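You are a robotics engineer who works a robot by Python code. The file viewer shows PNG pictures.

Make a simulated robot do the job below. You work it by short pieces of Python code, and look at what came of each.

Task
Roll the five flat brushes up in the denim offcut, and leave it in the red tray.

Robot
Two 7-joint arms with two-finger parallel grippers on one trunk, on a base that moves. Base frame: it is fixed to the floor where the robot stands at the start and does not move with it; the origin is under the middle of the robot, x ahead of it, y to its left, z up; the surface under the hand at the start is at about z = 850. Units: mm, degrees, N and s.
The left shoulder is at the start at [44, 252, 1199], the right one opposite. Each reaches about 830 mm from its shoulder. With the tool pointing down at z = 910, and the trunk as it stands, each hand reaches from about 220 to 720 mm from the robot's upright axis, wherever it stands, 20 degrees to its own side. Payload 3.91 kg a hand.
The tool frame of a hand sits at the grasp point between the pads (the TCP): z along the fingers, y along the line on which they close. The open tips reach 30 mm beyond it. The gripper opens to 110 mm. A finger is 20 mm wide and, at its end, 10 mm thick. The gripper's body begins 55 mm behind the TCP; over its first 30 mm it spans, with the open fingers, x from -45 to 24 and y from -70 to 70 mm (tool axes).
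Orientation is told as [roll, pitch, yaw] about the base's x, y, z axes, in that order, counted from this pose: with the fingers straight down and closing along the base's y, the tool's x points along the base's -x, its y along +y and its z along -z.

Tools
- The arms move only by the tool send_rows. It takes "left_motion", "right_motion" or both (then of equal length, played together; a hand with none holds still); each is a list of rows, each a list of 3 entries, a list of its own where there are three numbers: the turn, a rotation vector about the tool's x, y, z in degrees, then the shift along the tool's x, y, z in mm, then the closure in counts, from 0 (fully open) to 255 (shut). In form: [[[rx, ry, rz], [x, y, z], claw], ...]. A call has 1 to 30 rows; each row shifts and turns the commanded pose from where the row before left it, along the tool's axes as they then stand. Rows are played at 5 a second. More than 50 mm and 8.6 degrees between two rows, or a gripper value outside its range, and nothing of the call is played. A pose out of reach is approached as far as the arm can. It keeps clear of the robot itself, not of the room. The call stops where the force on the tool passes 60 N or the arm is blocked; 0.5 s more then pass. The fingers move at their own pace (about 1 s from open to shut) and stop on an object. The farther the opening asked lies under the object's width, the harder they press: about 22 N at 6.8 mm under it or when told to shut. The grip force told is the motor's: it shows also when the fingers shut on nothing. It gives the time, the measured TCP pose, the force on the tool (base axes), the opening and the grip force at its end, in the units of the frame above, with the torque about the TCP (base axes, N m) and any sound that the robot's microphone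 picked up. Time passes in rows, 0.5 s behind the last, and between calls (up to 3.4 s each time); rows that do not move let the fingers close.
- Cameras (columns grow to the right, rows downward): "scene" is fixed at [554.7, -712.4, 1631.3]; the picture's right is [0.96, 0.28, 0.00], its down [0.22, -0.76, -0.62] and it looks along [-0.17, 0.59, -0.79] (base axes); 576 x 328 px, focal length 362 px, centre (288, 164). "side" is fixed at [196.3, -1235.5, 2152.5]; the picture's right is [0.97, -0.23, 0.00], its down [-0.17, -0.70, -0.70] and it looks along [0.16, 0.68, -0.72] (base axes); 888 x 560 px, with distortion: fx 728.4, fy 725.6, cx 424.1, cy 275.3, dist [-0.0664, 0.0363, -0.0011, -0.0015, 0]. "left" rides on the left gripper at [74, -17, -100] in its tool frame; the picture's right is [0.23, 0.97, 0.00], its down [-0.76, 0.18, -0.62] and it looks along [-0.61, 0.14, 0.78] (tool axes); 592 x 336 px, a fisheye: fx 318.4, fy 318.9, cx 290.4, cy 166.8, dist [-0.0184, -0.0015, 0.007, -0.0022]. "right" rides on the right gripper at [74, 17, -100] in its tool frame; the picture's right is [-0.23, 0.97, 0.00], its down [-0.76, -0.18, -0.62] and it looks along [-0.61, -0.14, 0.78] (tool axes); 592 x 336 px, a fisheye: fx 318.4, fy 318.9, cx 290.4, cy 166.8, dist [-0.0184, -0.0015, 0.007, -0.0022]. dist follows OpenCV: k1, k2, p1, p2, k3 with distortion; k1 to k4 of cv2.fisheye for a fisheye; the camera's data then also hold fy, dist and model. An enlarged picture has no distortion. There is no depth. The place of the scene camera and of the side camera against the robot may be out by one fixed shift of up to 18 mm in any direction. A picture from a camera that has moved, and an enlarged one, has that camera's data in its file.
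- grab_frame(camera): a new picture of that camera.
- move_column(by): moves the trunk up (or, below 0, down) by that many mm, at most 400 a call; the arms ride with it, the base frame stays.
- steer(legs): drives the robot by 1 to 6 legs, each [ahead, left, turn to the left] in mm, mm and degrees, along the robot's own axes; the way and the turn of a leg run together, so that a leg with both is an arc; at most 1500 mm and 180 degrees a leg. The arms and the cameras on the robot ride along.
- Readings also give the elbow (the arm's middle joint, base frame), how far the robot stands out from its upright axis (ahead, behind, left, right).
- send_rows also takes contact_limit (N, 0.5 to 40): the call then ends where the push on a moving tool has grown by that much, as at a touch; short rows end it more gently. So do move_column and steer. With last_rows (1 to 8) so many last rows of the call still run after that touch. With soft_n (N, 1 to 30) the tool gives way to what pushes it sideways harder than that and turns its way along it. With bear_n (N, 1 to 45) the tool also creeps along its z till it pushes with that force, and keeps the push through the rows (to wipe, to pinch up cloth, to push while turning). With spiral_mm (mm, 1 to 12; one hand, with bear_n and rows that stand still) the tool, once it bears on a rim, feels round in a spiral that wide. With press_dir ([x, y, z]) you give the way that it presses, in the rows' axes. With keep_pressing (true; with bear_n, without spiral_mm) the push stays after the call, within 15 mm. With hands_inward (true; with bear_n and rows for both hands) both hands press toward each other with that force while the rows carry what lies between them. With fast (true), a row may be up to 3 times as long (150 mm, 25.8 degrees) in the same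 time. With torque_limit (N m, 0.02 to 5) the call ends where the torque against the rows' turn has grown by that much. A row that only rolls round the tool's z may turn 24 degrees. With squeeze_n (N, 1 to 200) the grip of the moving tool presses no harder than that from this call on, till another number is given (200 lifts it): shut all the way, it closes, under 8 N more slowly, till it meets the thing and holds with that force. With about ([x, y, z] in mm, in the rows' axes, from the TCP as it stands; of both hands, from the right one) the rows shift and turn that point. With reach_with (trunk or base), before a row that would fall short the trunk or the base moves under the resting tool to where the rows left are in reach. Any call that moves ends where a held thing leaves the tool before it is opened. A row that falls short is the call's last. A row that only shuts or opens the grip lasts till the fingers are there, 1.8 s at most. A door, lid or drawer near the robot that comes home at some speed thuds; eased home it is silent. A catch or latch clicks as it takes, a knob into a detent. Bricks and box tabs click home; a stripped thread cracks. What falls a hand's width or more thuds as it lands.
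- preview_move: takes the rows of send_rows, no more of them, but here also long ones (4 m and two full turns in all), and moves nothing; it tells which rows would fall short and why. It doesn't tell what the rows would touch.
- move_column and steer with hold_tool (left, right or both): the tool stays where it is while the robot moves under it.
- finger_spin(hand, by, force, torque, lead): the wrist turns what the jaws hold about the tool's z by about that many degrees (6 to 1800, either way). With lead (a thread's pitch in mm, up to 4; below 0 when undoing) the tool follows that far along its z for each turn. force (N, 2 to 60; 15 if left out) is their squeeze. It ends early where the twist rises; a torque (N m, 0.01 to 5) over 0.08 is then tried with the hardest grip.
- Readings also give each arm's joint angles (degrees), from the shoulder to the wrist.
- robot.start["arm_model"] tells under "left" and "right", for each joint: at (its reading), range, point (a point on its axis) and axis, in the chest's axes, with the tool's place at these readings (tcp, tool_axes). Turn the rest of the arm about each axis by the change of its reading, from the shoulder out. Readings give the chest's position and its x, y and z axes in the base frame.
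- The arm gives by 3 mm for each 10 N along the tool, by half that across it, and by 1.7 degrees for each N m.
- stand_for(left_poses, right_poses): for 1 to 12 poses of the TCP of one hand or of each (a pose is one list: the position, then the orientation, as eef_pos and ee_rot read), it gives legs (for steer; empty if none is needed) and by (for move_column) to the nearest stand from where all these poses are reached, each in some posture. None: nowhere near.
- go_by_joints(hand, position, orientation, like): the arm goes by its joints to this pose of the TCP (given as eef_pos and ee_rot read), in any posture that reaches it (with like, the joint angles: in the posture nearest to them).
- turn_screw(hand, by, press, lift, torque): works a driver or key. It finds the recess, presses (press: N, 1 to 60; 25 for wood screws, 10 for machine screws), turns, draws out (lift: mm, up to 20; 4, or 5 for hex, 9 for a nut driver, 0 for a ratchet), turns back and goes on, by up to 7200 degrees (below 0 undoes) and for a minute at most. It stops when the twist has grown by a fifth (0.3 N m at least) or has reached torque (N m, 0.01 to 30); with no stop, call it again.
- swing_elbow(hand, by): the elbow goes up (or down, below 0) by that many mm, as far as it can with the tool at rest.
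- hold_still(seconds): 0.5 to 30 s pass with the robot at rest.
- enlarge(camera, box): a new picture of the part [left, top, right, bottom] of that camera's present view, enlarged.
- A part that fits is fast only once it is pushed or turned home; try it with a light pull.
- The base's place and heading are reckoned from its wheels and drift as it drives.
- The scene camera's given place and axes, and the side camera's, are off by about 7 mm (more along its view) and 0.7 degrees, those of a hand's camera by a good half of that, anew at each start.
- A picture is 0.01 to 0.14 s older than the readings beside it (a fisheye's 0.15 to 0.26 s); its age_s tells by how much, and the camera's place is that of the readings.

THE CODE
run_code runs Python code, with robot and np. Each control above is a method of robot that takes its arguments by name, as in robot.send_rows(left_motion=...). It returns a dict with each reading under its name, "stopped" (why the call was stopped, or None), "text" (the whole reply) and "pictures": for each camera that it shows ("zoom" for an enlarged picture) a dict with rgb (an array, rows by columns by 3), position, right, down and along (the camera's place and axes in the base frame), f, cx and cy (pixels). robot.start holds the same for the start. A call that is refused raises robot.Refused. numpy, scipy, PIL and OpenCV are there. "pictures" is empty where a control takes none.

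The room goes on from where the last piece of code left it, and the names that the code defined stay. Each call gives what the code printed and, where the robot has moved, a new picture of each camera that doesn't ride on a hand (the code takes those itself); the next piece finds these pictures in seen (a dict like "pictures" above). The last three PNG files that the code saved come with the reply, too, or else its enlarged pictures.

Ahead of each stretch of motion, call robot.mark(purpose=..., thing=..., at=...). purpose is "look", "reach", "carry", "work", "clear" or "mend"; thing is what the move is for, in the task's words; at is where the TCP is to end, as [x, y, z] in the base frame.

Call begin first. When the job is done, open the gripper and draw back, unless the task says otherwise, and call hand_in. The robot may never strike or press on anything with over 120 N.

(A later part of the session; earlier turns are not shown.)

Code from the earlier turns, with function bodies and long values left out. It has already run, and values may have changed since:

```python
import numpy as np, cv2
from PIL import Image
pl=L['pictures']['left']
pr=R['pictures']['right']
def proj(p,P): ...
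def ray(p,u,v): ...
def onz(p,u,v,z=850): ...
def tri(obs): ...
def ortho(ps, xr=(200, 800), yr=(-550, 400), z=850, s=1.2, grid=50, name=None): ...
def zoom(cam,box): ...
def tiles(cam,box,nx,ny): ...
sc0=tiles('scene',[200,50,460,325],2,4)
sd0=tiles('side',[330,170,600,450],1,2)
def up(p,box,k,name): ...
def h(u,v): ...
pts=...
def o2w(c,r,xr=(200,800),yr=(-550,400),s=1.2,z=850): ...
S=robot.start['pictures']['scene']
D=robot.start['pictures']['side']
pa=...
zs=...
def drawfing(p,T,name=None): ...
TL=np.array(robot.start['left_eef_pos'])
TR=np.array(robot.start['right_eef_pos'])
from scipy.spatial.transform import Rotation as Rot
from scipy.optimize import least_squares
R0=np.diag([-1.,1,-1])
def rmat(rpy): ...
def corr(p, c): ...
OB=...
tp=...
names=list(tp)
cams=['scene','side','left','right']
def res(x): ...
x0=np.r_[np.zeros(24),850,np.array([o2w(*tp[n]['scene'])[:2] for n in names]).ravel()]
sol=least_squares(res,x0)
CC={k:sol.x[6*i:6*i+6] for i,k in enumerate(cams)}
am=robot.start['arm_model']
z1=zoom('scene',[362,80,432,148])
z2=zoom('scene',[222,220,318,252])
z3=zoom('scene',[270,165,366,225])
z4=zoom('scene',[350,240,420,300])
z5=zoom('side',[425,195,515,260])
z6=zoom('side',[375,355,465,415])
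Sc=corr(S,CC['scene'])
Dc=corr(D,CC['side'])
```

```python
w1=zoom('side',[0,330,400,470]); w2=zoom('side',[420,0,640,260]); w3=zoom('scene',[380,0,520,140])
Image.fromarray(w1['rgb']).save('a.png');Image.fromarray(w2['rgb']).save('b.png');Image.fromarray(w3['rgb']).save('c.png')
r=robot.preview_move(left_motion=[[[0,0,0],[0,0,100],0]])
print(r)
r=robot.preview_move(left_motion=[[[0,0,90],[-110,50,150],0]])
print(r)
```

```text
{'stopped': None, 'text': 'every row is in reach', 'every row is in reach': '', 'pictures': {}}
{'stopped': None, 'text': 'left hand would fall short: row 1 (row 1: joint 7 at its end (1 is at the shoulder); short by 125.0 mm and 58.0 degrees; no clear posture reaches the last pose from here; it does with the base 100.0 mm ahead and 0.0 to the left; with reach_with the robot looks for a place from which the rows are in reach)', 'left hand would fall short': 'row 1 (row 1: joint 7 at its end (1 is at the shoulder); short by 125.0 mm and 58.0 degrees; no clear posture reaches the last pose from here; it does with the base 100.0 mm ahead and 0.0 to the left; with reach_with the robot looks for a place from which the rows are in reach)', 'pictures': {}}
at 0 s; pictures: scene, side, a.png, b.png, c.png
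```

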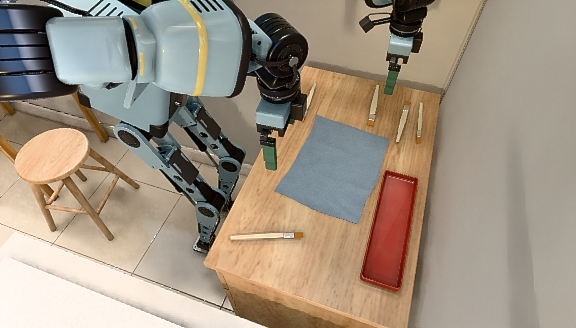

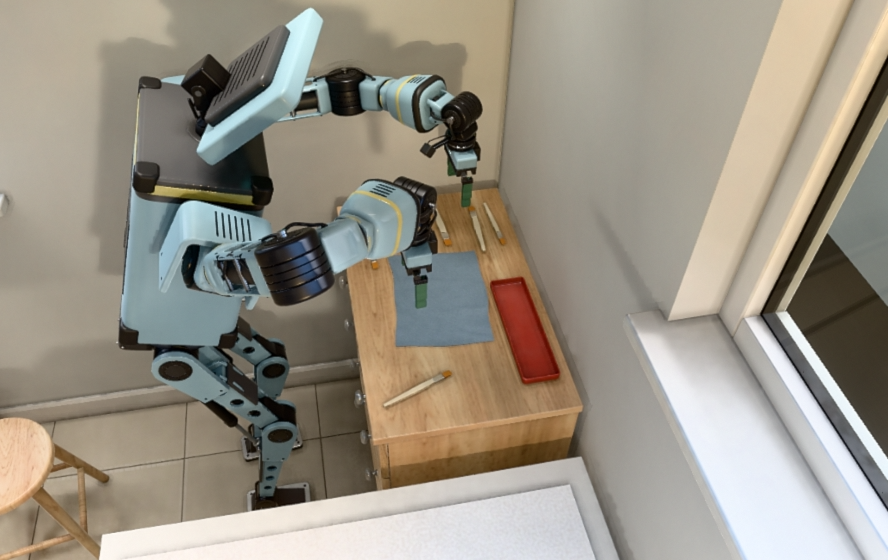

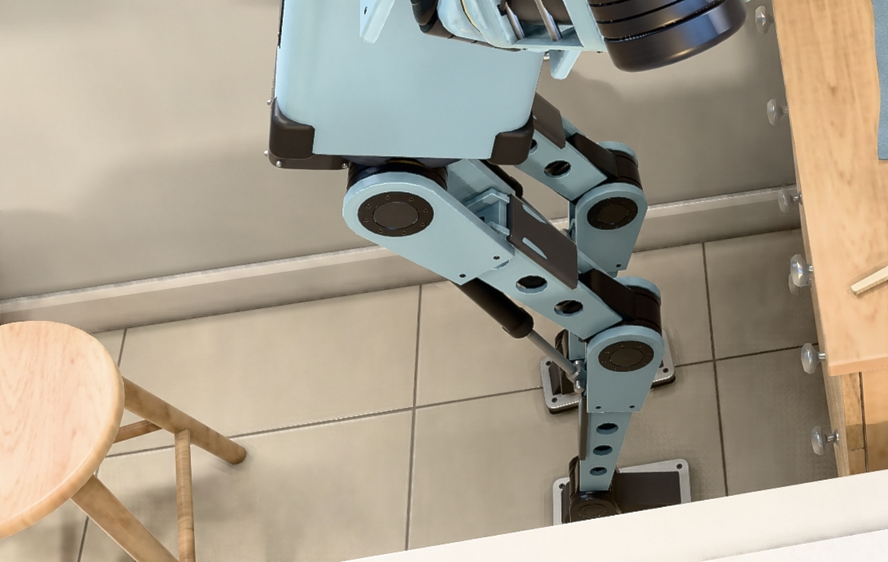

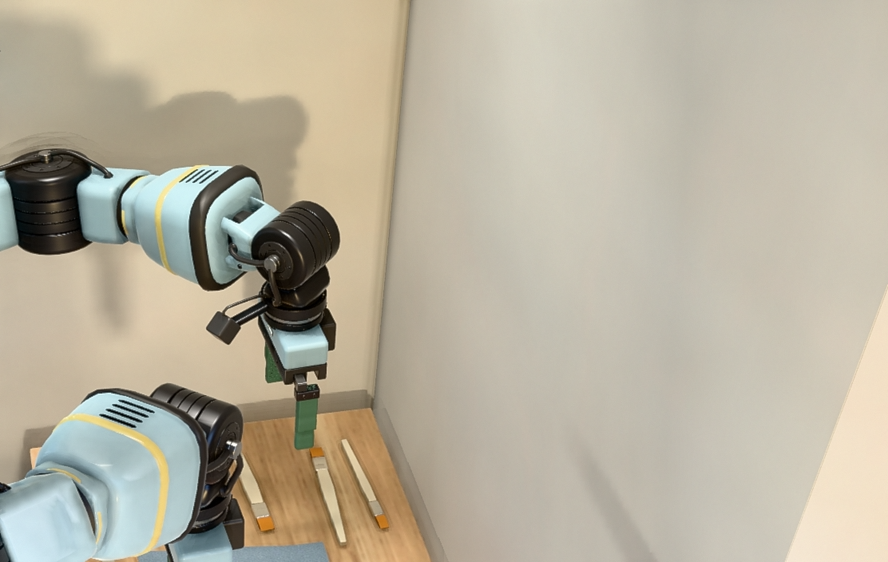

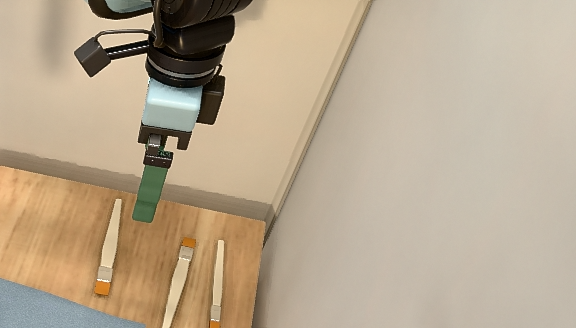

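```python
W1=corr(w1,CC['side']);W2=corr(w2,CC['side']);W3=corr(w3,CC['scene'])
print(onz(W1,130,328,0),onz(W1,800,230,0),onz(W1,420,285,0))
for z in (850,1000,1200):
    print(z,[onz(W2,*uv,z) for uv in((410,0),(372,405))],[onz(W3,*uv,z) for uv in ((373,0),(272,225))])
# vertical corner: intersect horizontal bearings
def bearing(p,uv): 
    d=ray(p,*uv); return p['position'][:2],d[:2]/np.linalg.norm(d[:2])
for a in ((410,0),(372,405)):
  for b in ((373,0),(272,225)):
    p1,d1=bearing(W2,a);p2,d2=bearing(W3,b); t=np.linalg.solve(np.stack([d1,-d2],1),p2-p1);print(p1+t[0]*d1)
CH=dict(p=np.array(robot.start['chest position']),A=np.array(robot.start['chest axes']).T)
print(CH['A']@np.array(am['left']['tcp'])+CH['p'])
def fk(hd,q,ch=None):
    ch=ch or CH; m=am[hd]; Rm=np.eye(3);t=np.zeros(3);pts=[];axs=[]
    for i in range(7):
        p=np.array(m['point'][i]);a=np.array(m['axis'][i]);a=a/np.linalg.norm(a)
        pts.append(Rm@p+t);axs.append(Rm@a)
        r=Rot.from_rotvec(a*np.radians(q[i]-m['at'][i])).as_matrix()
        t=Rm@(p-r@p)+t;Rm=Rm@r
    T=Rm@np.array(m['tcp'])+t; Rt=Rm@np.array(m['tool_axes']).T
    A=ch['A']
    return A@T+ch['p'],A@Rt,np.array(pts)@A.T+ch['p'],np.array(axs)@A.T
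print(fk('left',am['left']['at']));print(fk('right',am['right']['at']))
```

```text
[-719.4  366.1    0. ] [336.9 303.2   0. ] [-275.5  340.8    0. ]
850 [array([1200. , 1353.6,  850. ]), array([774. , 247.6, 850. ])] [array([935.6, 883.2, 850. ]), array([780.1, 238.7, 850. ])]
1000 [array([1083.9, 1052.4, 1000. ]), array([ 707.1,   74.2, 1000. ])] [array([ 860.2,  572.8, 1000. ]), array([ 734.9,   53.3, 1000. ])]
1200 [array([ 929.1,  650.9, 1200. ]), array([ 617.9, -156.9, 1200. ])] [array([ 759.8,  158.8, 1200. ]), array([ 674.7, -194. , 1200. ])]
[794.5 301.9]
[797.2 308.8]
[793.8 299. ]
[796.5 305.9]
[ 595.7   44.  1064.1]
(array([ 595.7,   44. , 1064.1]), array([[-1.,  0., -0.],
       [ 0.,  1.,  0.],
       [-0.,  0., -1.]]), array([[  43.4,  182.7, 1199.2],
       [  43.4,  252.7, 1199.2],
       [ 142.8,  262.9, 1200.5],
       [ 377.4,  257.5, 1209. ],
       [ 463. ,  202. , 1221.6],
       [ 595.8,   44. , 1254.1],
       [ 595.8,   44. , 1199.2]]), array([[ 0. , -1. ,  0. ],
       [-0. ,  0. ,  1. ],
       [-1. , -0.1, -0. ],
       [ 0. , -0.2, -1. ],
       [-0.6,  0.8, -0.2],
       [ 0.8,  0.6,  0. ],
       [ 0. ,  0. ,  1. ]]))
(array([ 408.9, -283. , 1119.7]), array([[-1., -0.,  0.],
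       [ 0.,  1., -0.],
       [-0., -0., -1.]]), array([[  43.4, -181.3, 1199.2],
       [  43.4, -251.3, 1199.2],
       [  78.7, -324.4, 1257.3],
       [ 188.4, -482.9, 1391.6],
       [ 273.9, -428.3, 1375.4],
       [ 408.8, -283. , 1309.7],
       [ 408.9, -283. , 1254.7]]), array([[ 0. , -1. ,  0. ],
       [-0.9,  0. ,  0.5],
       [ 0.4, -0.7,  0.6],
       [-0.2,  0.6,  0.8],
       [ 0.6,  0.7, -0.3],
       [ 0.7, -0.7,  0. ],
       [ 0. , -0. , -1. ]]))
at 0 s; pictures: none, as the robot has not moved
```

```python
a1=zoom('scene',[0,150,320,328]); a2=zoom('scene',[90,80,270,270]); a3=zoom('side',[100,280,420,560]); a4=zoom('side',[380,400,680,560])
Image.fromarray(np.hstack([a1['rgb'],a2['rgb']])).save('a.png');Image.fromarray(a3['rgb']).save('b.png');Image.fromarray(a4['rgb']).save('c.png')
Prc=corr(pr,CC['right'])
for z in (700,800,850,900,950):
    print(z,'side',[onz(Dc,*uv,z)[:2] for uv in ((103,535),(581,458),(570,485))],'scene',[onz(Sc,*uv,z)[:2] for uv in ((15,232),(265,326),(8,258))],'right',[onz(Prc,*h(*uv),z)[:2] for uv in ((195,0),(300,285),(400,370))])
```

```text
700 side [array([-299.9, -474.7]), array([ 732. , -536.3]), array([ 683.8, -592.7])] scene [array([-315.7, -483.6]), array([ 435.6, -525.8]), array([-279.1, -552.7])] right [array([ 303.3, -612.2]), array([ 618.1, -638.6]), array([ 754.5, -574.8])]
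800 side [array([-265.8, -528.5]), array([ 694.9, -585.8]), array([ 650.1, -638.2])] scene [array([-222.2, -508.9]), array([ 447.7, -546.5]), array([-189.6, -570.5])] right [array([ 310.4, -546.1]), array([ 564.5, -567.4]), array([ 674.6, -515.9])]
850 side [array([-248.7, -555.3]), array([ 676.4, -610.6]), array([ 633.2, -661. ])] scene [array([-175.5, -521.5]), array([ 453.8, -556.9]), array([-144.9, -579.4])] right [array([ 313.9, -513. ]), array([ 537.7, -531.8]), array([ 634.7, -486.4])]
900 side [array([-231.6, -582.2]), array([ 657.9, -635.3]), array([ 616.3, -683.8])] scene [array([-128.8, -534.2]), array([ 459.8, -567.2]), array([-100.1, -588.3])] right [array([ 317.4, -480. ]), array([ 510.9, -496.2]), array([ 594.8, -457. ])]
950 side [array([-214.5, -609. ]), array([ 639.3, -660. ]), array([ 599.4, -706.6])] scene [array([ -82. , -546.8]), array([ 465.9, -577.6]), array([ -55.3, -597.2])] right [array([ 320.9, -446.9]), array([ 484.1, -460.6]), array([ 554.8, -427.5])]
at 0 s; pictures: a.png, b.png, c.png
```

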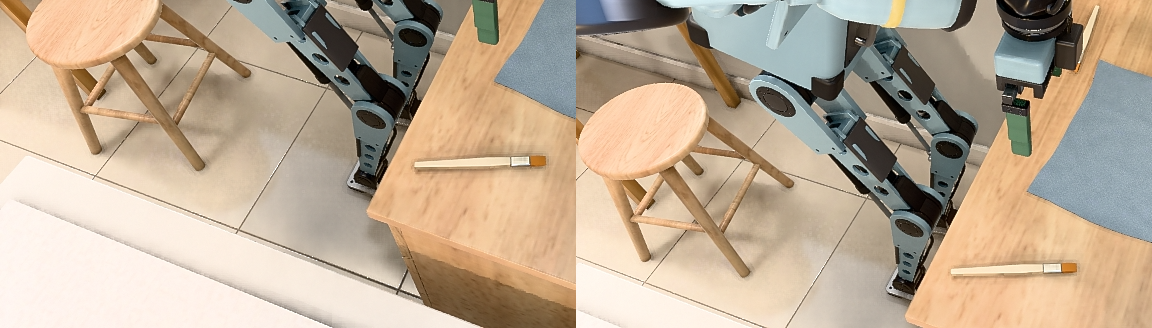

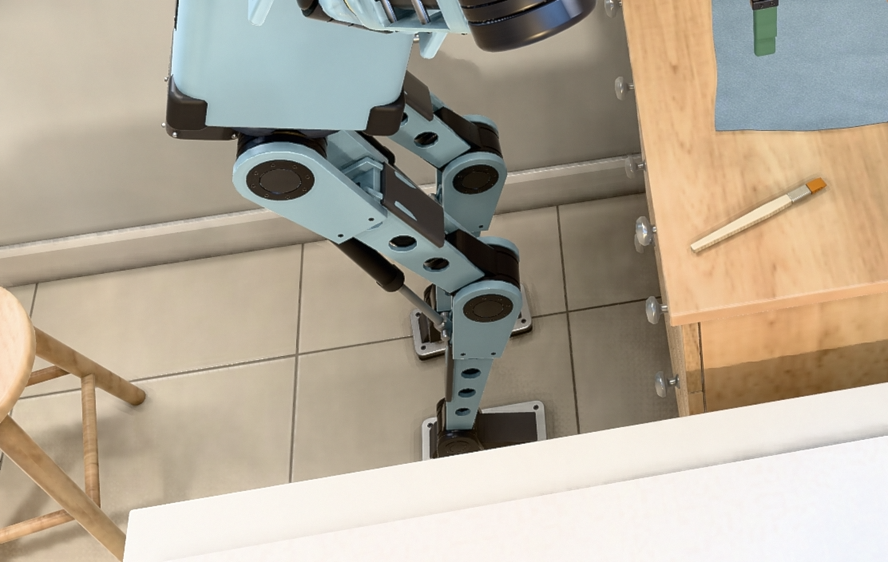

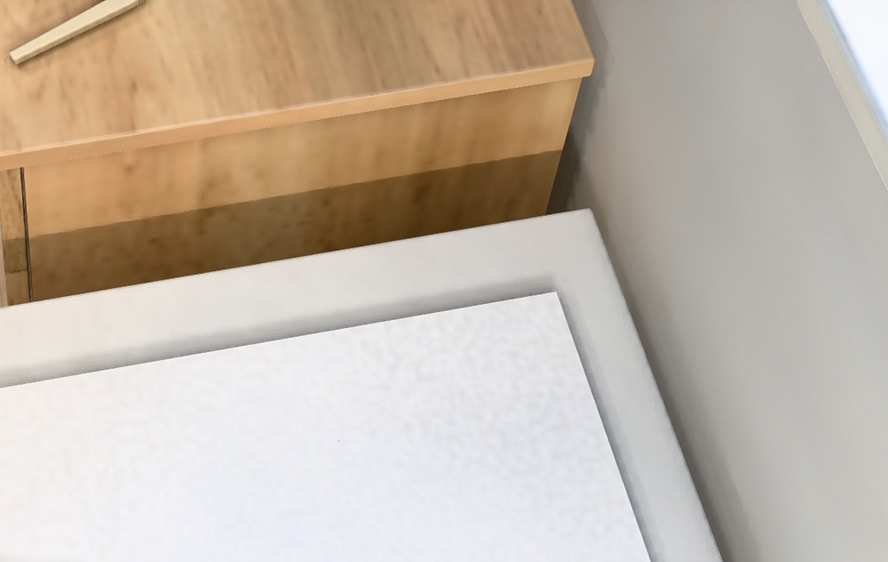

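```python
A2=corr(a2,CC['scene']);A3=corr(a3,CC['side'])
print('knee',tri([(A2,332,227),(A3,490,307)]),'hip',tri([(A2,197,99),(A3,279,180)]),'toe',onz(A3,543,403,15),'trunk corner',tri([(A2,262,97),(A3,400,130)]))
print('knobs',onz(A3,636,232,740),onz(A3,647,310,740))
def rpy_of(Rm): return Rot.from_matrix(Rm@R0.T).as_euler('xyz',degrees=True)
def ori(yaw=0,roll=0,lean=0,axis_yaw=-8):
    # roll: turn about the horizontal axis of heading axis_yaw (positive: hand body leans to the right, -y); lean: body leans ahead along that heading
    a=np.radians(axis_yaw); v=np.array([np.cos(a),np.sin(a),0]); w=np.array([-np.sin(a),np.cos(a),0])
    return Rot.from_rotvec(v*np.radians(roll)).as_matrix()@Rot.from_rotvec(w*np.radians(lean)).as_matrix()@rmat([0,0,yaw])
def P6(p,Rm): return [float(x) for x in p]+[float(x) for x in rpy_of(Rm)]
zt=849
Lp=[P6([715,95,zt+31],ori(90,0,-8,0)),P6([669,108,zt+31],ori(85)),P6([577,125,zt+31],ori(90)),P6([520,-40,zt+31],ori(-8))]
print(robot.stand_for(left_poses=Lp))
Lp2=Lp+[P6([580,25,zt+31],ori(172,0,10)),P6([550,-240,zt+35],ori(172,40,10)),P6([550,-210,zt+35],ori(172,-30,10))]
Rp2=[P6([380,85,zt+31],ori(90)),P6([460,40,zt+31],ori(-8,0,-10)),P6([430,-220,zt+35],ori(-8,40,-10)),P6([675,-260,zt+40],ori(87))]
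print(robot.stand_for(left_poses=Lp2,right_poses=Rp2))
```

```text
knee (array([  69.5, -156.7,  449.4]), [np.float64(0.36161954390893897), np.float64(0.3616195439090248)]) hip (array([-128. , -146.2,  789.5]), [np.float64(1.1007414275147938), np.float64(1.1007414275147545)]) toe [102.6 -75.9  15. ] trunk corner (array([  22.2, -154.9,  850.1]), [np.float64(1.5191258569105517), np.float64(1.5191258569104862)])
knobs [ 268.5 -283.7  740. ] [ 262.5 -390.1  740. ]
{'stopped': None, 'text': 'legs: [[0.0, 0.0, -30.0]]\nby: -100.0', 'legs': [[0.0, 0.0, -30.0]], 'by': -100.0, 'pictures': {}}
{'stopped': None, 'text': 'legs: None\nby: None', 'legs': None, 'by': None, 'pictures': {}}
at 0 s; pictures: scene, side
```

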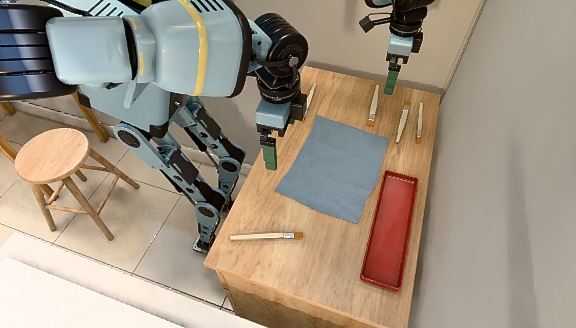

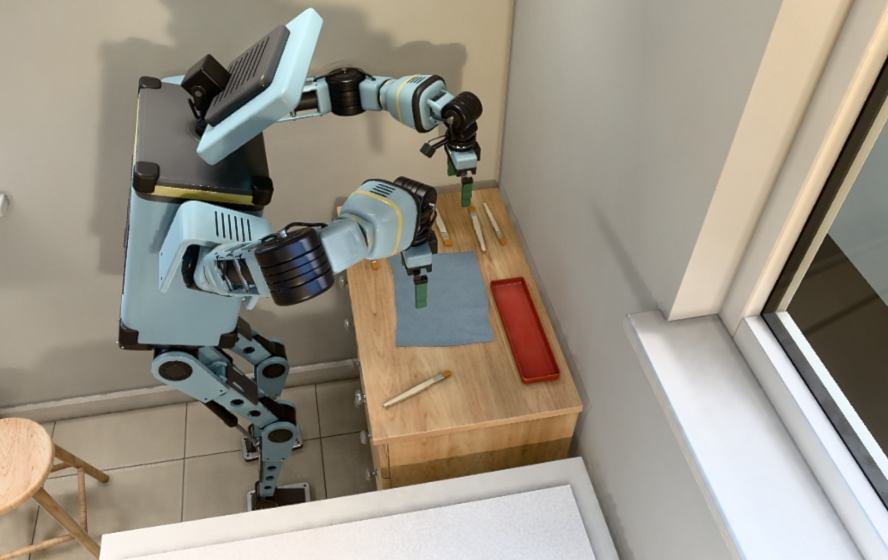

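```python
ST=dict(robot.start)
def cur(hd): return np.array(ST[hd+'_eef_pos'],float),rmat(ST[hd+'_ee_rot'])
def row(p0,Ra,p1,Rb,c):
    return [list(map(float,np.degrees(Rot.from_matrix(Ra.T@Rb).as_rotvec()))),list(map(float,Ra.T@(np.asarray(p1,float)-p0))),int(c)]
def tostand(p,Rm,stand):
    sx,sy,sh=stand; Q=Rot.from_euler('z',-sh,degrees=True).as_matrix()
    return Q@(np.array(p,float)-[sx,sy,0])+[2.9,-4.5,0],Q@Rm
def prev(Ls=None,Rs=None,stand=None):
    kw={}
    for hd,ws in (('left',Ls),('right',Rs)):
        if ws is None: continue
        p0,Ra=cur(hd); rows=[]
        for w in ws:
            p,Rm=np.array(w[0],float),w[1]
            if stand is not None: p,Rm=tostand(p,Rm,stand)
            rows.append(row(p0,Ra,p,Rm,w[2] if len(w)>2 else 200)); p0,Ra=p,Rm
        kw[hd+'_motion']=rows
    try: return robot.preview_move(**kw)['text']
    except robot.Refused as e: return 'REFUSED '+str(e)
AX=-8.3
vv=np.array([np.cos(np.radians(AX)),np.sin(np.radians(AX)),0]); uu=np.array([vv[1],-vv[0],0]); ez=np.array([0,0,1.])
O=np.array([526,32,0.])
def C(u,v,z): return O+u*uu+v*vv+ez*(zt+z)
def tcp(tip,Rm): return np.asarray(tip,float)-30*Rm[:,2]
def pose(u,v,z,yaw,roll=0,lean=0):
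    Rm=ori(yaw,roll,lean,AX); return (tcp(C(u,v,z),Rm),Rm)
for stand in ((85,-150,0),(85,-150,-15),(85,-220,0),(85,-220,15)):
  for lean in (8,):
    Ls=[pose(0,100,180,82),pose(0,58,60,172,0,lean),pose(0,58,0,172,0,lean),pose(120,58,30,172,0,lean),pose(90,58,5,172,-20,lean),pose(110,58,5,172,45,lean),pose(180,58,5,172,-20,lean),pose(200,58,5,172,45,lean),pose(250,58,5,172,-20,lean),pose(280,58,5,172,45,lean)]
    Rs=[pose(200,-80,180,-8),pose(0,-58,60,-8,0,-lean),pose(0,-58,0,-8,0,-lean),pose(120,-58,30,-8,0,-lean),pose(90,-58,5,-8,-20,-lean),pose(110,-58,5,-8,45,-lean),pose(180,-58,5,-8,-20,-lean),pose(200,-58,5,-8,45,-lean),pose(250,-58,5,-8,-20,-lean),pose(280,-58,5,-8,45,-lean)]
    print(stand,lean,prev(Ls,Rs,stand)); print()
```

```text
(85, -150, 0) 8 left hand would fall short: row 8, 9, 10 (row 8: the arm would meet the robot's body; short by 12.0 mm and 15.0 degrees; no clear posture reaches the last pose from here; it does with the base 0.0 mm ahead and -200.0 to the left; with reach_with the robot looks for a place from which the rows are in reach)
right hand would fall short: row 1, 2, 3, 4, 5, 6, 7, 8, 9, 10 (row 1: joint 2 at its end (1 is at the shoulder); short by 101.0 mm and 2.0 degrees; another posture of the arm reaches the last pose; with reach_with the robot looks for a place from which the rows are in reach)

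(85, -150, -15) 8 left hand would fall short: row 10 (row 10: the arm would meet the robot's body; short by 8.0 mm and 8.0 degrees; no clear posture reaches the last pose from here; it does with the base 100.0 mm ahead and 0.0 to the left; it does with the tool turned by [-9.0, -10.0, -7.0] degrees about the base axes; with reach_with the robot looks for a place from which the rows are in reach)
right hand would fall short: row 1, 2, 3, 4, 5, 6, 7, 8, 9, 10 (row 1: joint 2 at its end (1 is at the shoulder); short by 189.0 mm and 4.0 degrees; another posture of the arm reaches the last pose; with reach_with the robot looks for a place from which the rows are in reach)

(85, -220, 0) 8 left hand would fall short: row 8, 9, 10 (row 8: the arm would meet the other arm; short by 10.0 mm and 12.0 degrees; no clear posture reaches the last pose from here; it does with the base 0.0 mm ahead and -100.0 to the left; it does with the tool turned by [-23.0, -14.0, -13.0] degrees about the base axes; with reach_with the robot looks for a place from which the rows are in reach)
right hand would fall short: row 1, 2, 3, 4, 5, 6, 7, 8, 9, 10 (row 1: joint 2 at its end (1 is at the shoulder); short by 175.0 mm and 4.0 degrees; another posture of the arm reaches the last pose; with reach_with the robot looks for a place from which the rows are in reach)

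(85, -220, 15) 8 left hand would fall short: row 6, 8, 9, 10 (row 6: the arm would meet the other arm; short by 16.0 mm and 20.0 degrees; no clear posture reaches the last pose from here; it does with the base 0.0 mm ahead and -200.0 to the left; with reach_with the robot looks for a place from which the rows are in reach)
right hand would fall short: row 1, 2, 3, 4, 5, 6, 7, 8, 9, 10 (row 1: joint 2 at its end (1 is at the shoulder); short by 83.0 mm and 7.0 degrees; another posture of the arm reaches the last pose; with reach_with the robot looks for a place from which the rows are in reach)
at 0 s; pictures: scene, side
```

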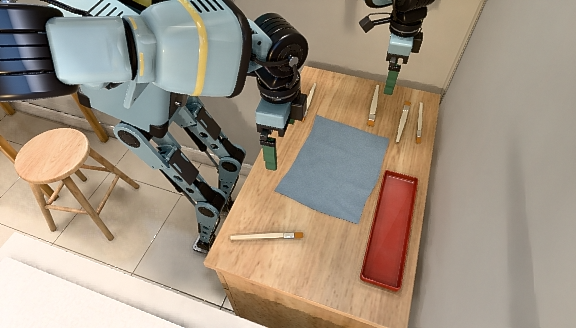

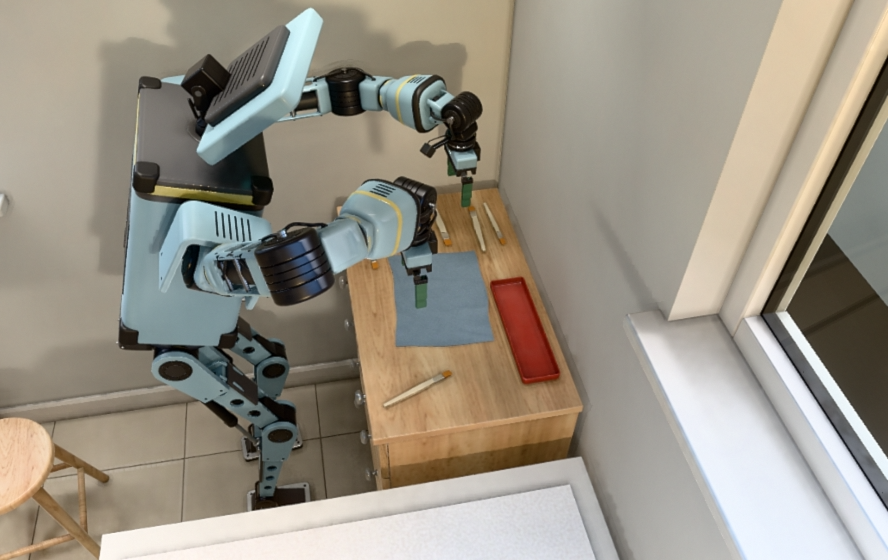

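```python
def chest(stand=(0,0,0)):
    Q=Rot.from_euler('z',stand[2],degrees=True).as_matrix()
    return dict(p=Q@(CH['p']-[2.9,-4.5,0])+[stand[0],stand[1],0],A=Q@CH['A'])
def ik(hd,p,Rm,q0,ch,qref=None,w=0.0,it=60):
    rg=np.array(am[hd]['range']);q=np.array(q0,float)
    for _ in range(it):
        T,Rt,pts,axs=fk(hd,q,ch)
        e=np.r_[(p-T)/200,Rot.from_matrix(Rm@Rt.T).as_rotvec()]
        J=np.vstack([np.cross(axs,T-pts).T/200,axs.T])
        free=np.ones(7,bool)
        for k in range(3):
            Jf=J*free; Ji=Jf.T@np.linalg.inv(Jf@Jf.T+1e-4*np.eye(6)); dq=Ji@e
            if qref is not None: dq+= w*(np.eye(7)*free-Ji@Jf)@np.radians(qref-q)
            bad=((q<=rg[:,0]+2.01)&(dq<0))|((q>=rg[:,1]-2.01)&(dq>0))
            if not (bad&free).any(): break
            free&=~bad
        dq=np.degrees(dq); dq*=min(1,10/max(1e-9,abs(dq).max())); q=np.clip(q+dq,rg[:,0]+2,rg[:,1]-2)
        if abs(dq).max()<0.02: break
    T,Rt,pts,axs=fk(hd,q,ch)
    return q,np.linalg.norm(p-T)+3*np.degrees(np.linalg.norm(Rot.from_matrix(Rm@Rt.T).as_rotvec())),pts
rng=np.random.default_rng(0)
def allik(hd,p,Rm,ch,n=25):
    rg=np.array(am[hd]['range']);out=[]
    for i in range(n):
        q,e,pts=ik(hd,p,Rm,rng.uniform(rg[:,0],rg[:,1]),ch)
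        if e<2: out.append((q,pts[3]))
    out.sort(key=lambda a:a[1][2]); return out
ch=chest((85,-130,0))
for nm,hd,ps in (('R near u0','right',pose(0,-58,0,-8,0,-8)),('R near u110 +45','right',pose(110,-58,5,-8,45,-8)),('R near u200 -20','right',pose(200,-58,5,-8,-20,-8)),('L far u0','left',pose(0,58,0,172,0,8)),('L far u110 45','left',pose(110,58,5,172,45,8))):
    print(nm,ps[0]); o=allik(hd,*ps,ch)
    for q,e in o[::max(1,len(o)//6)]: print('   ',q,e)
```

```text
R near u0 [464.5  41.  878.7]
    [  60.7  -21.   -62.3   76.1   20.9 -109.5   77.3] [ 333.8 -232.7  981.2]
    [  77.3  -15.6  -80.    76.  -133.3   99.4  -87.3] [ 392.4 -258.8 1036.3]
    [ 77.9 -15.5 -80.7  76.1  47.5 -99.   93.1] [ 394.1 -259.4 1038.7]
    [ 82.2 -15.  -85.2  76.1  53.3 -95.5  96. ] [ 405.  -261.9 1056.5]
    [  92.5  -15.1  -96.1   76.  -113.6   86.2  -78.6] [ 424.2 -261.3 1103.7]
    [ 104.   -17.5 -108.3   76.   -99.5   74.6  -75.1] [ 432.  -249.6 1159.3]
    [ 112.8  -21.  -117.7   76.   -88.    64.9  -74.5] [ 427.  -232.6 1201.6]
    [ 112.8  -21.  -117.7   76.1   92.1  -64.9  105.6] [ 427.  -232.6 1201.7]
R near u110 +45 [445.6 -88.7 875. ]
    [  20.6   -3.   -28.9  120.3 -153.4   86.3 -133.3] [ 157.1 -344.9  868. ]
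    [ 12.7 -21.  -17.6 120.4  16.  -94.   27.2] [ 116.8 -249.1  890.5]
    [ 12.7 -21.  -17.6 120.4  15.9 -94.   27.2] [ 116.7 -249.1  890.5]
    [ 52.5  26.9 -65.8 120.4  38.6 -60.4  87. ] [ 303.4 -502.9  945.9]
    [  76.5   31.1  -91.8  120.3 -143.6   46.1  -70.3] [ 376.6 -523.1 1034.2]
    [  84.7   30.4 -100.6  120.4   33.7  -41.8  118.6] [ 397.  -519.6 1066.4]
    [  90.4   29.1 -106.9  120.4 -149.    38.9  -54.2] [ 410.4 -513.7 1090.6]
    [  93.8   28.1 -110.6  120.4   28.9  -37.2  130.6] [ 417.8 -508.9 1105.3]
    [  99.6   25.9 -116.9  120.4   24.4  -34.5  139.8] [ 429.6 -497.9 1131.5]
    [ 105.6   22.7 -123.5  120.4 -161.9   32.   -28.7] [ 440.4 -482.  1160.3]
R near u200 -20 [ 437.1 -146.9  881.9]
    [ 102.3    4.3 -107.6  104.1   77.5  -95.9  109.2] [ 455.6 -373.  1147.1]
    [ 114.1   -0.9 -119.1  104.1   87.4  -82.1  111. ] [ 458.  -345.5 1210.5]
    [ 121.7   -5.7 -126.3  104.1   94.2  -72.6  110.9] [ 450.8 -319.6 1250.1]
    [ 132.5  -15.2 -136.6  104.1  106.5  -57.5  107.9] [ 425.1 -269.8 1301.6]
    [ 137.8  -20.9 -141.6  104.   -65.6   49.8  -75.7] [ 405.  -240.4 1321.6]
    [ 137.8  -21.  -141.6  104.   -65.5   49.8  -75.7] [ 404.8 -240.2 1321.7]
L far u0 [587.5  23.  878.7]
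    [  68.2   18.3  -47.5   83.7 -128.8  112.8   37.2] [ 380.8  210.7 1000.3]
    [  74.1   22.5  -57.8   83.7 -119.5  106.6   41.7] [ 392.7  231.2 1027.4]
    [  78.9   24.9  -65.8   83.7   66.8 -101.8 -135.9] [ 401.1  242.4 1049.3]
    [  83.1   26.3  -72.5   83.7   71.7  -97.7 -134.3] [ 407.8  249.2 1068.2]
    [  85.3   26.9  -75.8   83.7 -106.    95.6   46.4] [ 410.9  251.7 1077.7]
    [  89.6   27.6  -82.5   83.7 -101.5   91.5   47.4] [ 416.8  255.2 1096.9]
    [  90.3   27.7  -83.6   83.7 -100.8   90.8   47.5] [ 417.8  255.5 1100.1]
    [ 98.4  27.7 -95.9  83.7 -92.8  83.2  48.4] [ 427.4  255.6 1135.7]
    [ 102.4   27.2 -102.1   83.7  -88.7   79.3   48.5] [ 431.8  253.  1153.9]
    [ 117.1   21.1 -125.9   83.7  108.9  -63.7 -134.4] [ 444.3  224.6 1223.2]
    [ 123.5   15.7 -137.6   83.7  120.2  -55.8 -138.6] [ 447.2  197.9 1255.7]
L far u110 45 [ 568.6 -106.6  875. ]
    [  95.3  -16.4 -108.6   46.    72.7 -112.5 -120.5] [ 424.8    6.2 1112.6]
    [  96.5  -16.8 -111.2   46.    75.7 -111.3 -120.1] [ 425.5    4.5 1117.6]
    [  96.5  -16.8 -111.3   46.  -104.1  111.2   60. ] [ 425.5    4.4 1117.9]
    [ 101.9  -19.5 -124.    46.    90.3 -105.  -119.3] [ 426.    -7.2 1141.4]
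    [ 102.1  -19.6 -124.3   46.    90.7 -104.8 -119.3] [ 425.9   -7.6 1142. ]
    [ 104.1  -21.  -129.5   46.   -83.5  102.2   60.6] [ 424.7  -13.7 1150.9]
at 0 s; pictures: none, as the robot has not moved
```

```python
QN={'left':np.array([100,10,-100,80,-95,85,40.]),'right':np.array([100,10,-100,80,80,-80,100.])}
def sweep(hd,p,Rm,ch,q7=None):
    out=[]
    for j3 in range(-140,-50,12):
        q0=QN[hd].copy(); q0[2]=j3
        best=None
        for j7 in (-120,0,120):
            q0[6]=j7
            q,e,pts=ik(hd,p,Rm,q0,ch,qref=q0,w=0.0,it=40)
            if e<2: best=(q,pts[3]);break
        if best: out.append(best)
    return out
def margin(hd,q):
    rg=np.array(am[hd]['range']); return min((q-rg[:,0]).min(),(rg[:,1]-q).min())
for stand in ((85,-100,0),(85,-140,0),(95,-120,-8),(70,-120,-8)):
    ch=chest(stand); print(stand)
    for nm,hd,ps in (('R near u0','right',pose(0,-56,0,-8,0,-8)),('L far u297','left',pose(297,56,0,172,0,8)),('L near u297','left',pose(297,-56,0,-8,0,-8)),('R far u297','right',pose(297,56,0,172,0,8)),('R far u0 +20','right',pose(0,56,10,172,20,8)),('L far u0','left',pose(0,56,0,172,0,8))):
        o=sweep(hd,*ps,ch)
        if o:
            b=max(o,key=lambda a:margin(hd,a[0])); print('  ',nm,len(o),round(margin(hd,b[0]),1),b[0],b[1])
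        else: print('  ',nm,'none')
```

```text
(85, -100, 0)
   R near u0 8 13.8 [ 86.1  -9.2 -89.3  83.   58.5 -93.   99.5] [ 422.5 -263.6 1070.4]
   L far u297 none
   L near u297 8 11.0 [  86.3  -12.   -92.3   86.7 -121.    91.4  -89.2] [ 418.2   58.6 1071.4]
   R far u297 8 40.5 [ 105.    36.  -106.5   97.3   91.4  -74.2 -111.4] [ 410.1 -519.2 1167.5]
   R far u0 +20 8 23.1 [  93.5    0.1  -89.6   64.2   89.7  -67.1 -112.3] [ 445.3 -317.3 1106.7]
   L far u0 8 37.3 [ 104.    22.8 -104.6   82.1  -86.6   77.7   50.8] [ 441.3  259.5 1160. ]
(85, -140, 0)
   R near u0 8 6.3 [ 86.5 -16.7 -89.6  73.1  58.8 -91.4  97.5] [ 410.8 -262.6 1077.3]
   L far u297 8 6.6 [  92.1  -16.4  -88.1   49.7 -100.6   88.6   58.3] [ 422.    -5.6 1106. ]
   L near u297 8 17.9 [  85.6   -5.1  -91.7   95.5 -121.8   93.   -88.1] [ 425.6   58.  1064.4]
   R far u297 8 40.2 [ 104.2   30.4 -105.3   95.3   91.3  -74.8 -107.7] [ 425.1 -530.3 1162.3]
   R far u0 +20 8 15.4 [  93.3   -7.6  -89.1   54.9   89.9  -67.4 -114. ] [ 438.3 -312.9 1107.7]
   L far u0 8 37.8 [ 104.5   28.3 -105.4   84.9  -86.9   77.2   48. ] [ 430.3  249.7 1163.9]
(95, -120, -8)
   R near u0 none
   L far u297 8 16.0 [ 94.4  -7.  -91.9  61.1 -95.9  85.7  68.5] [ 473.    15.5 1112.3]
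   L near u297 8 21.9 [  88.7   -1.1  -94.1   99.3 -119.2   91.5  -78.9] [ 472.2   49.9 1078. ]
   R far u297 8 38.7 [ 103.7   22.8 -104.5   89.9   91.9  -76.3 -113.4] [ 399.  -515.3 1158.4]
   R far u0 +20 8 7.6 [  92.6  -15.4  -89.3   49.3   90.6  -69.  -119.9] [ 413.4 -295.4 1107.7]
   L far u0 8 39.7 [ 105.4   38.6 -106.9   96.1  -88.6   75.3   56.8] [ 470.6  274.  1169.9]
(70, -120, -8)
   R near u0 none
   L far u297 8 13.9 [ 94.9  -9.1 -91.5  53.2 -95.1  85.7  62.7] [ 444.4    3.9 1115.8]
   L near u297 8 22.7 [  89.2   -0.3  -93.1   96.  -118.6   90.2  -83. ] [ 449.7   54.5 1081.5]
   R far u297 8 38.0 [ 103.4   20.3 -103.9   83.    93.3  -77.  -117.8] [ 380.1 -501.5 1156.6]
   R far u0 +20 8 2.2 [  94.4  -20.8  -91.7   35.8   97.1  -68.8 -128.7] [ 383.  -265.7 1119.2]
   L far u0 8 39.1 [ 105.2   36.5 -106.3   89.7  -87.1   75.9   52.5] [ 450.7  262.6 1168.4]
at 0 s; pictures: none, as the robot has not moved
```

```python
def upd(r):
    for k,v in r.items():
        if k not in ('pictures',): ST[k]=v
    return r
def show(r=None):
    if r is not None: print('stopped:',r['stopped'])
    for hd in ('left','right'):
        print(hd,'pos',ST[hd+'_eef_pos'],'rot',ST[hd+'_ee_rot'],'F',ST[hd+'_force'],'w',ST[hd+'_width'],'g',ST[hd+'_grasp_force'],'\n    q',ST[hd+'_joint angles'],'elbow',ST[hd+'_elbow'])
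    print('base',ST['robot x, y, heading'],'chest',ST['chest position'],'t',ST['time_s'])
robot.mark(purpose='reach',thing='flat brushes',at=[684,-76,1064])
r=upd(robot.steer(legs=[[87,-121,0]]))
print(r['text'])
```

```text
time_s: 5.5
left_eef_pos: [622.3, 6.3, 1063.8]
left_ee_rot: [0.0, 0.0, 0.0]
left_force: [0.3, 0.7, -0.1]
left_wrist_torque: [0.02, 0.01, 0.01]
left_width: 110.0
left_grasp_force: 0.0
left_joint angles: [110.5, 5.9, -79.8, 56.2, -95.1, 99.0, -130.0]
left_elbow: [403.0, 217.9, 1209.7]
right_eef_pos: [435.4, -321.0, 1119.9]
right_ee_rot: [0.0, 0.0, 0.0]
right_force: [-0.1, 0.5, -0.2]
right_wrist_torque: [0.0, -0.02, 0.02]
right_width: 109.9
right_grasp_force: 0.0
right_joint angles: [-11.5, 132.9, 36.1, 117.7, 121.2, -71.6, 47.2]
right_elbow: [215.5, -521.7, 1391.0]
trunk travel left (down, up): [-456.0, 58.0]
robot x, y, heading: [26.7, -38.7, 0.1]
stands out: [649.0, 280.0, 331.0, 564.0]
chest position: [51.6, -38.2, 1206.4]
chest axes: [[0.9415, -0.0003, -0.337], [0.0005, 1.0, 0.0003], [0.337, -0.0005, 0.9415]]
stops so far: 1
stopped in leg 1: the robot was blocked (base on something outside, ahead, 0.07 m up); the commanded pose is now the measured one
at 6 s; pictures: scene, side
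```

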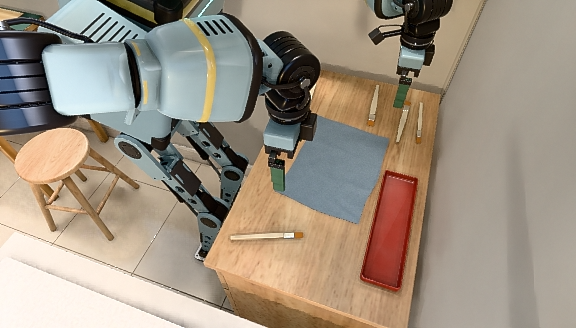

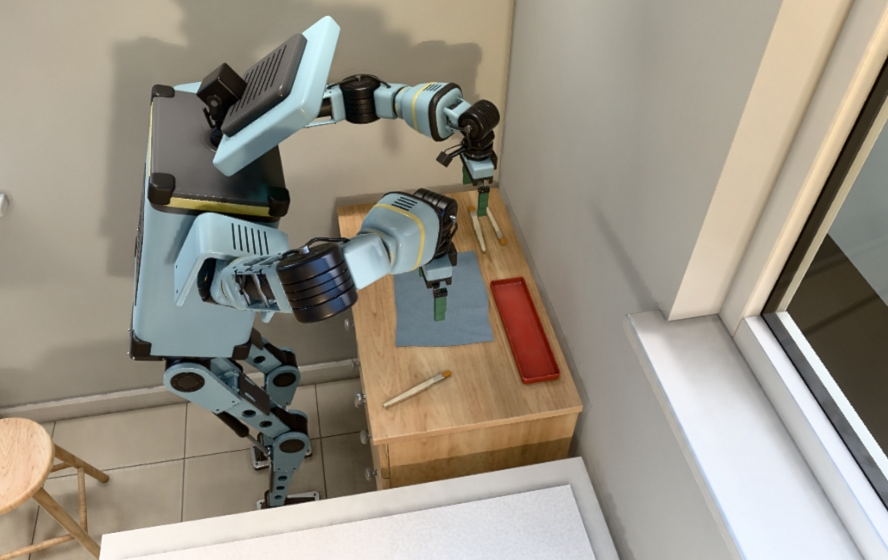

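```python
robot.mark(purpose='reach',thing='flat brushes',at=[613,-66,964])
r=upd(robot.steer(legs=[[-9,-72,0]])); show(r)
if r['stopped'] is None:
    r=upd(robot.move_column(by=-100)); print(r['text'])
```

```text
stopped: None
left pos [613.1, -67.4, 1063.9] rot [0.0, 0.0, 0.0] F [0.0, 0.6, -0.3] w 110.0 g 0.0 
    q [110.5, 5.9, -79.8, 56.2, -95.1, 98.9, -130.0] elbow [394.5, 144.0, 1210.2]
right pos [426.9, -394.7, 1119.0] rot [0.0, 0.0, 0.0] F [-0.4, 0.6, -1.2] w 109.9 g 0.1 
    q [-11.5, 132.9, 36.1, 117.7, 121.2, -71.6, 47.2] elbow [206.5, -595.5, 1390.1]
base [14.6, -109.4, 0.1] chest [41.8, -110.1, 1206.0] t 7.3
time_s: 9.0
left_eef_pos: [611.9, -67.4, 965.9]
left_ee_rot: [-0.2, 0.1, 0.0]
left_force: [-0.1, 0.6, 0.0]
left_wrist_torque: [0.0, 0.0, -0.02]
left_width: 110.0
left_grasp_force: 0.1
left_joint angles: [121.4, 9.9, -79.4, 66.6, -93.2, 100.2, -123.4]
left_elbow: [419.7, 169.0, 1101.5]
right_eef_pos: [426.5, -395.1, 1021.1]
right_ee_rot: [0.0, 0.1, 0.0]
right_force: [0.5, -0.1, -0.6]
right_wrist_torque: [-0.03, 0.05, -0.03]
right_width: 109.9
right_grasp_force: 0.0
right_joint angles: [5.4, 132.0, 32.9, 122.8, 123.0, -71.4, 48.3]
right_elbow: [211.8, -601.9, 1295.0]
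trunk travel left (down, up): [-356.0, 158.0]
robot x, y, heading: [14.6, -109.6, 0.1]
stands out: [648.0, 305.0, 354.0, 568.0]
chest position: [71.2, -112.5, 1101.9]
chest axes: [[0.8626, 0.0002, -0.5059], [-0.0003, 1.0, 0.0], [0.5059, 0.0002, 0.8626]]
stops so far: 1
at 9 s; pictures: scene, side
```

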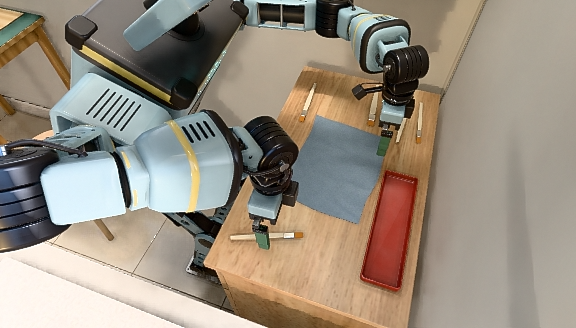

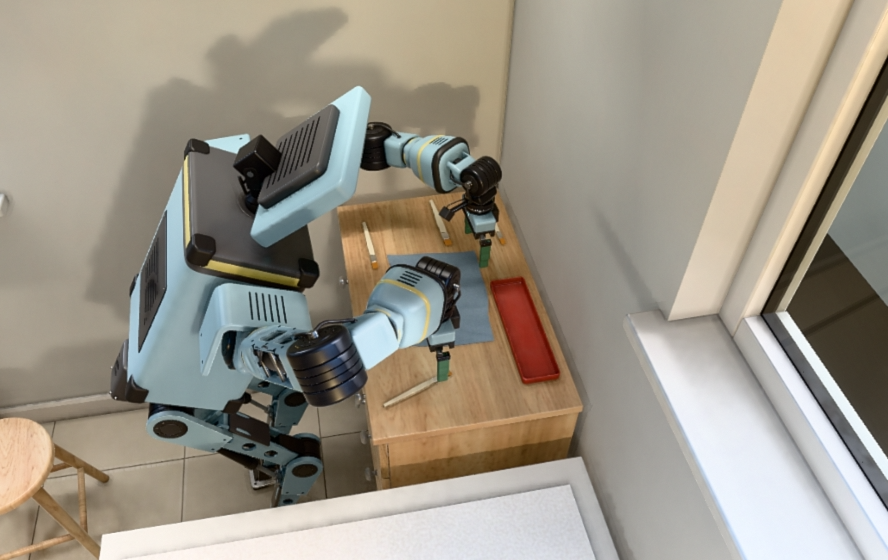

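```python
def hand(hd):
    return robot.grab_frame(camera=hd)['pictures'][hd]
pl2=hand('left');pr2=hand('right')
TL2,RL2=cur('left');TR2,RR2=cur('right')
zs2=[zoom('scene',[345,115,425,175]),zoom('scene',[225,205,305,265]),zoom('side',[440,210,530,275]),zoom('side',[400,325,490,390])]
def drawf(p,T,Rm,w=110):
    im=p['rgb'].copy()
    for s in (-1,1):
        c=np.array([T+Rm@[dx,s*(w/2+dy),30] for dx,dy in ((-10,0),(10,0),(10,10),(-10,10))])
        cv2.polylines(im,[(proj(p,c)*16).astype(np.int32)],True,(255,0,0),1,cv2.LINE_AA,4)
    return im
top=np.hstack([drawf(corr(zs2[0],CC['scene']),TL2,RL2),drawf(corr(zs2[1],CC['scene']),TR2,RR2)])
bot=np.hstack([drawf(corr(zs2[2],CC['side']),TL2,RL2),drawf(corr(zs2[3],CC['side']),TR2,RR2)])
Image.fromarray(top).save('a.png');Image.fromarray(bot).save('b.png')
sc1=tiles('scene',[200,50,460,325],2,4)
o1=ortho([corr(p,CC['scene']) for p in sc1],z=zt+3,s=1.5,xr=(290,760),yr=(-450,270))
o2=ortho([corr(pr2,CC['right']),corr(pl2,CC['left'])],z=zt+3,s=1.5,xr=(290,760),yr=(-450,270))
Image.fromarray(np.vstack([o1,o2])).save('c.png')
```

```text
at 9 s; pictures: a.png, b.png, c.png
```

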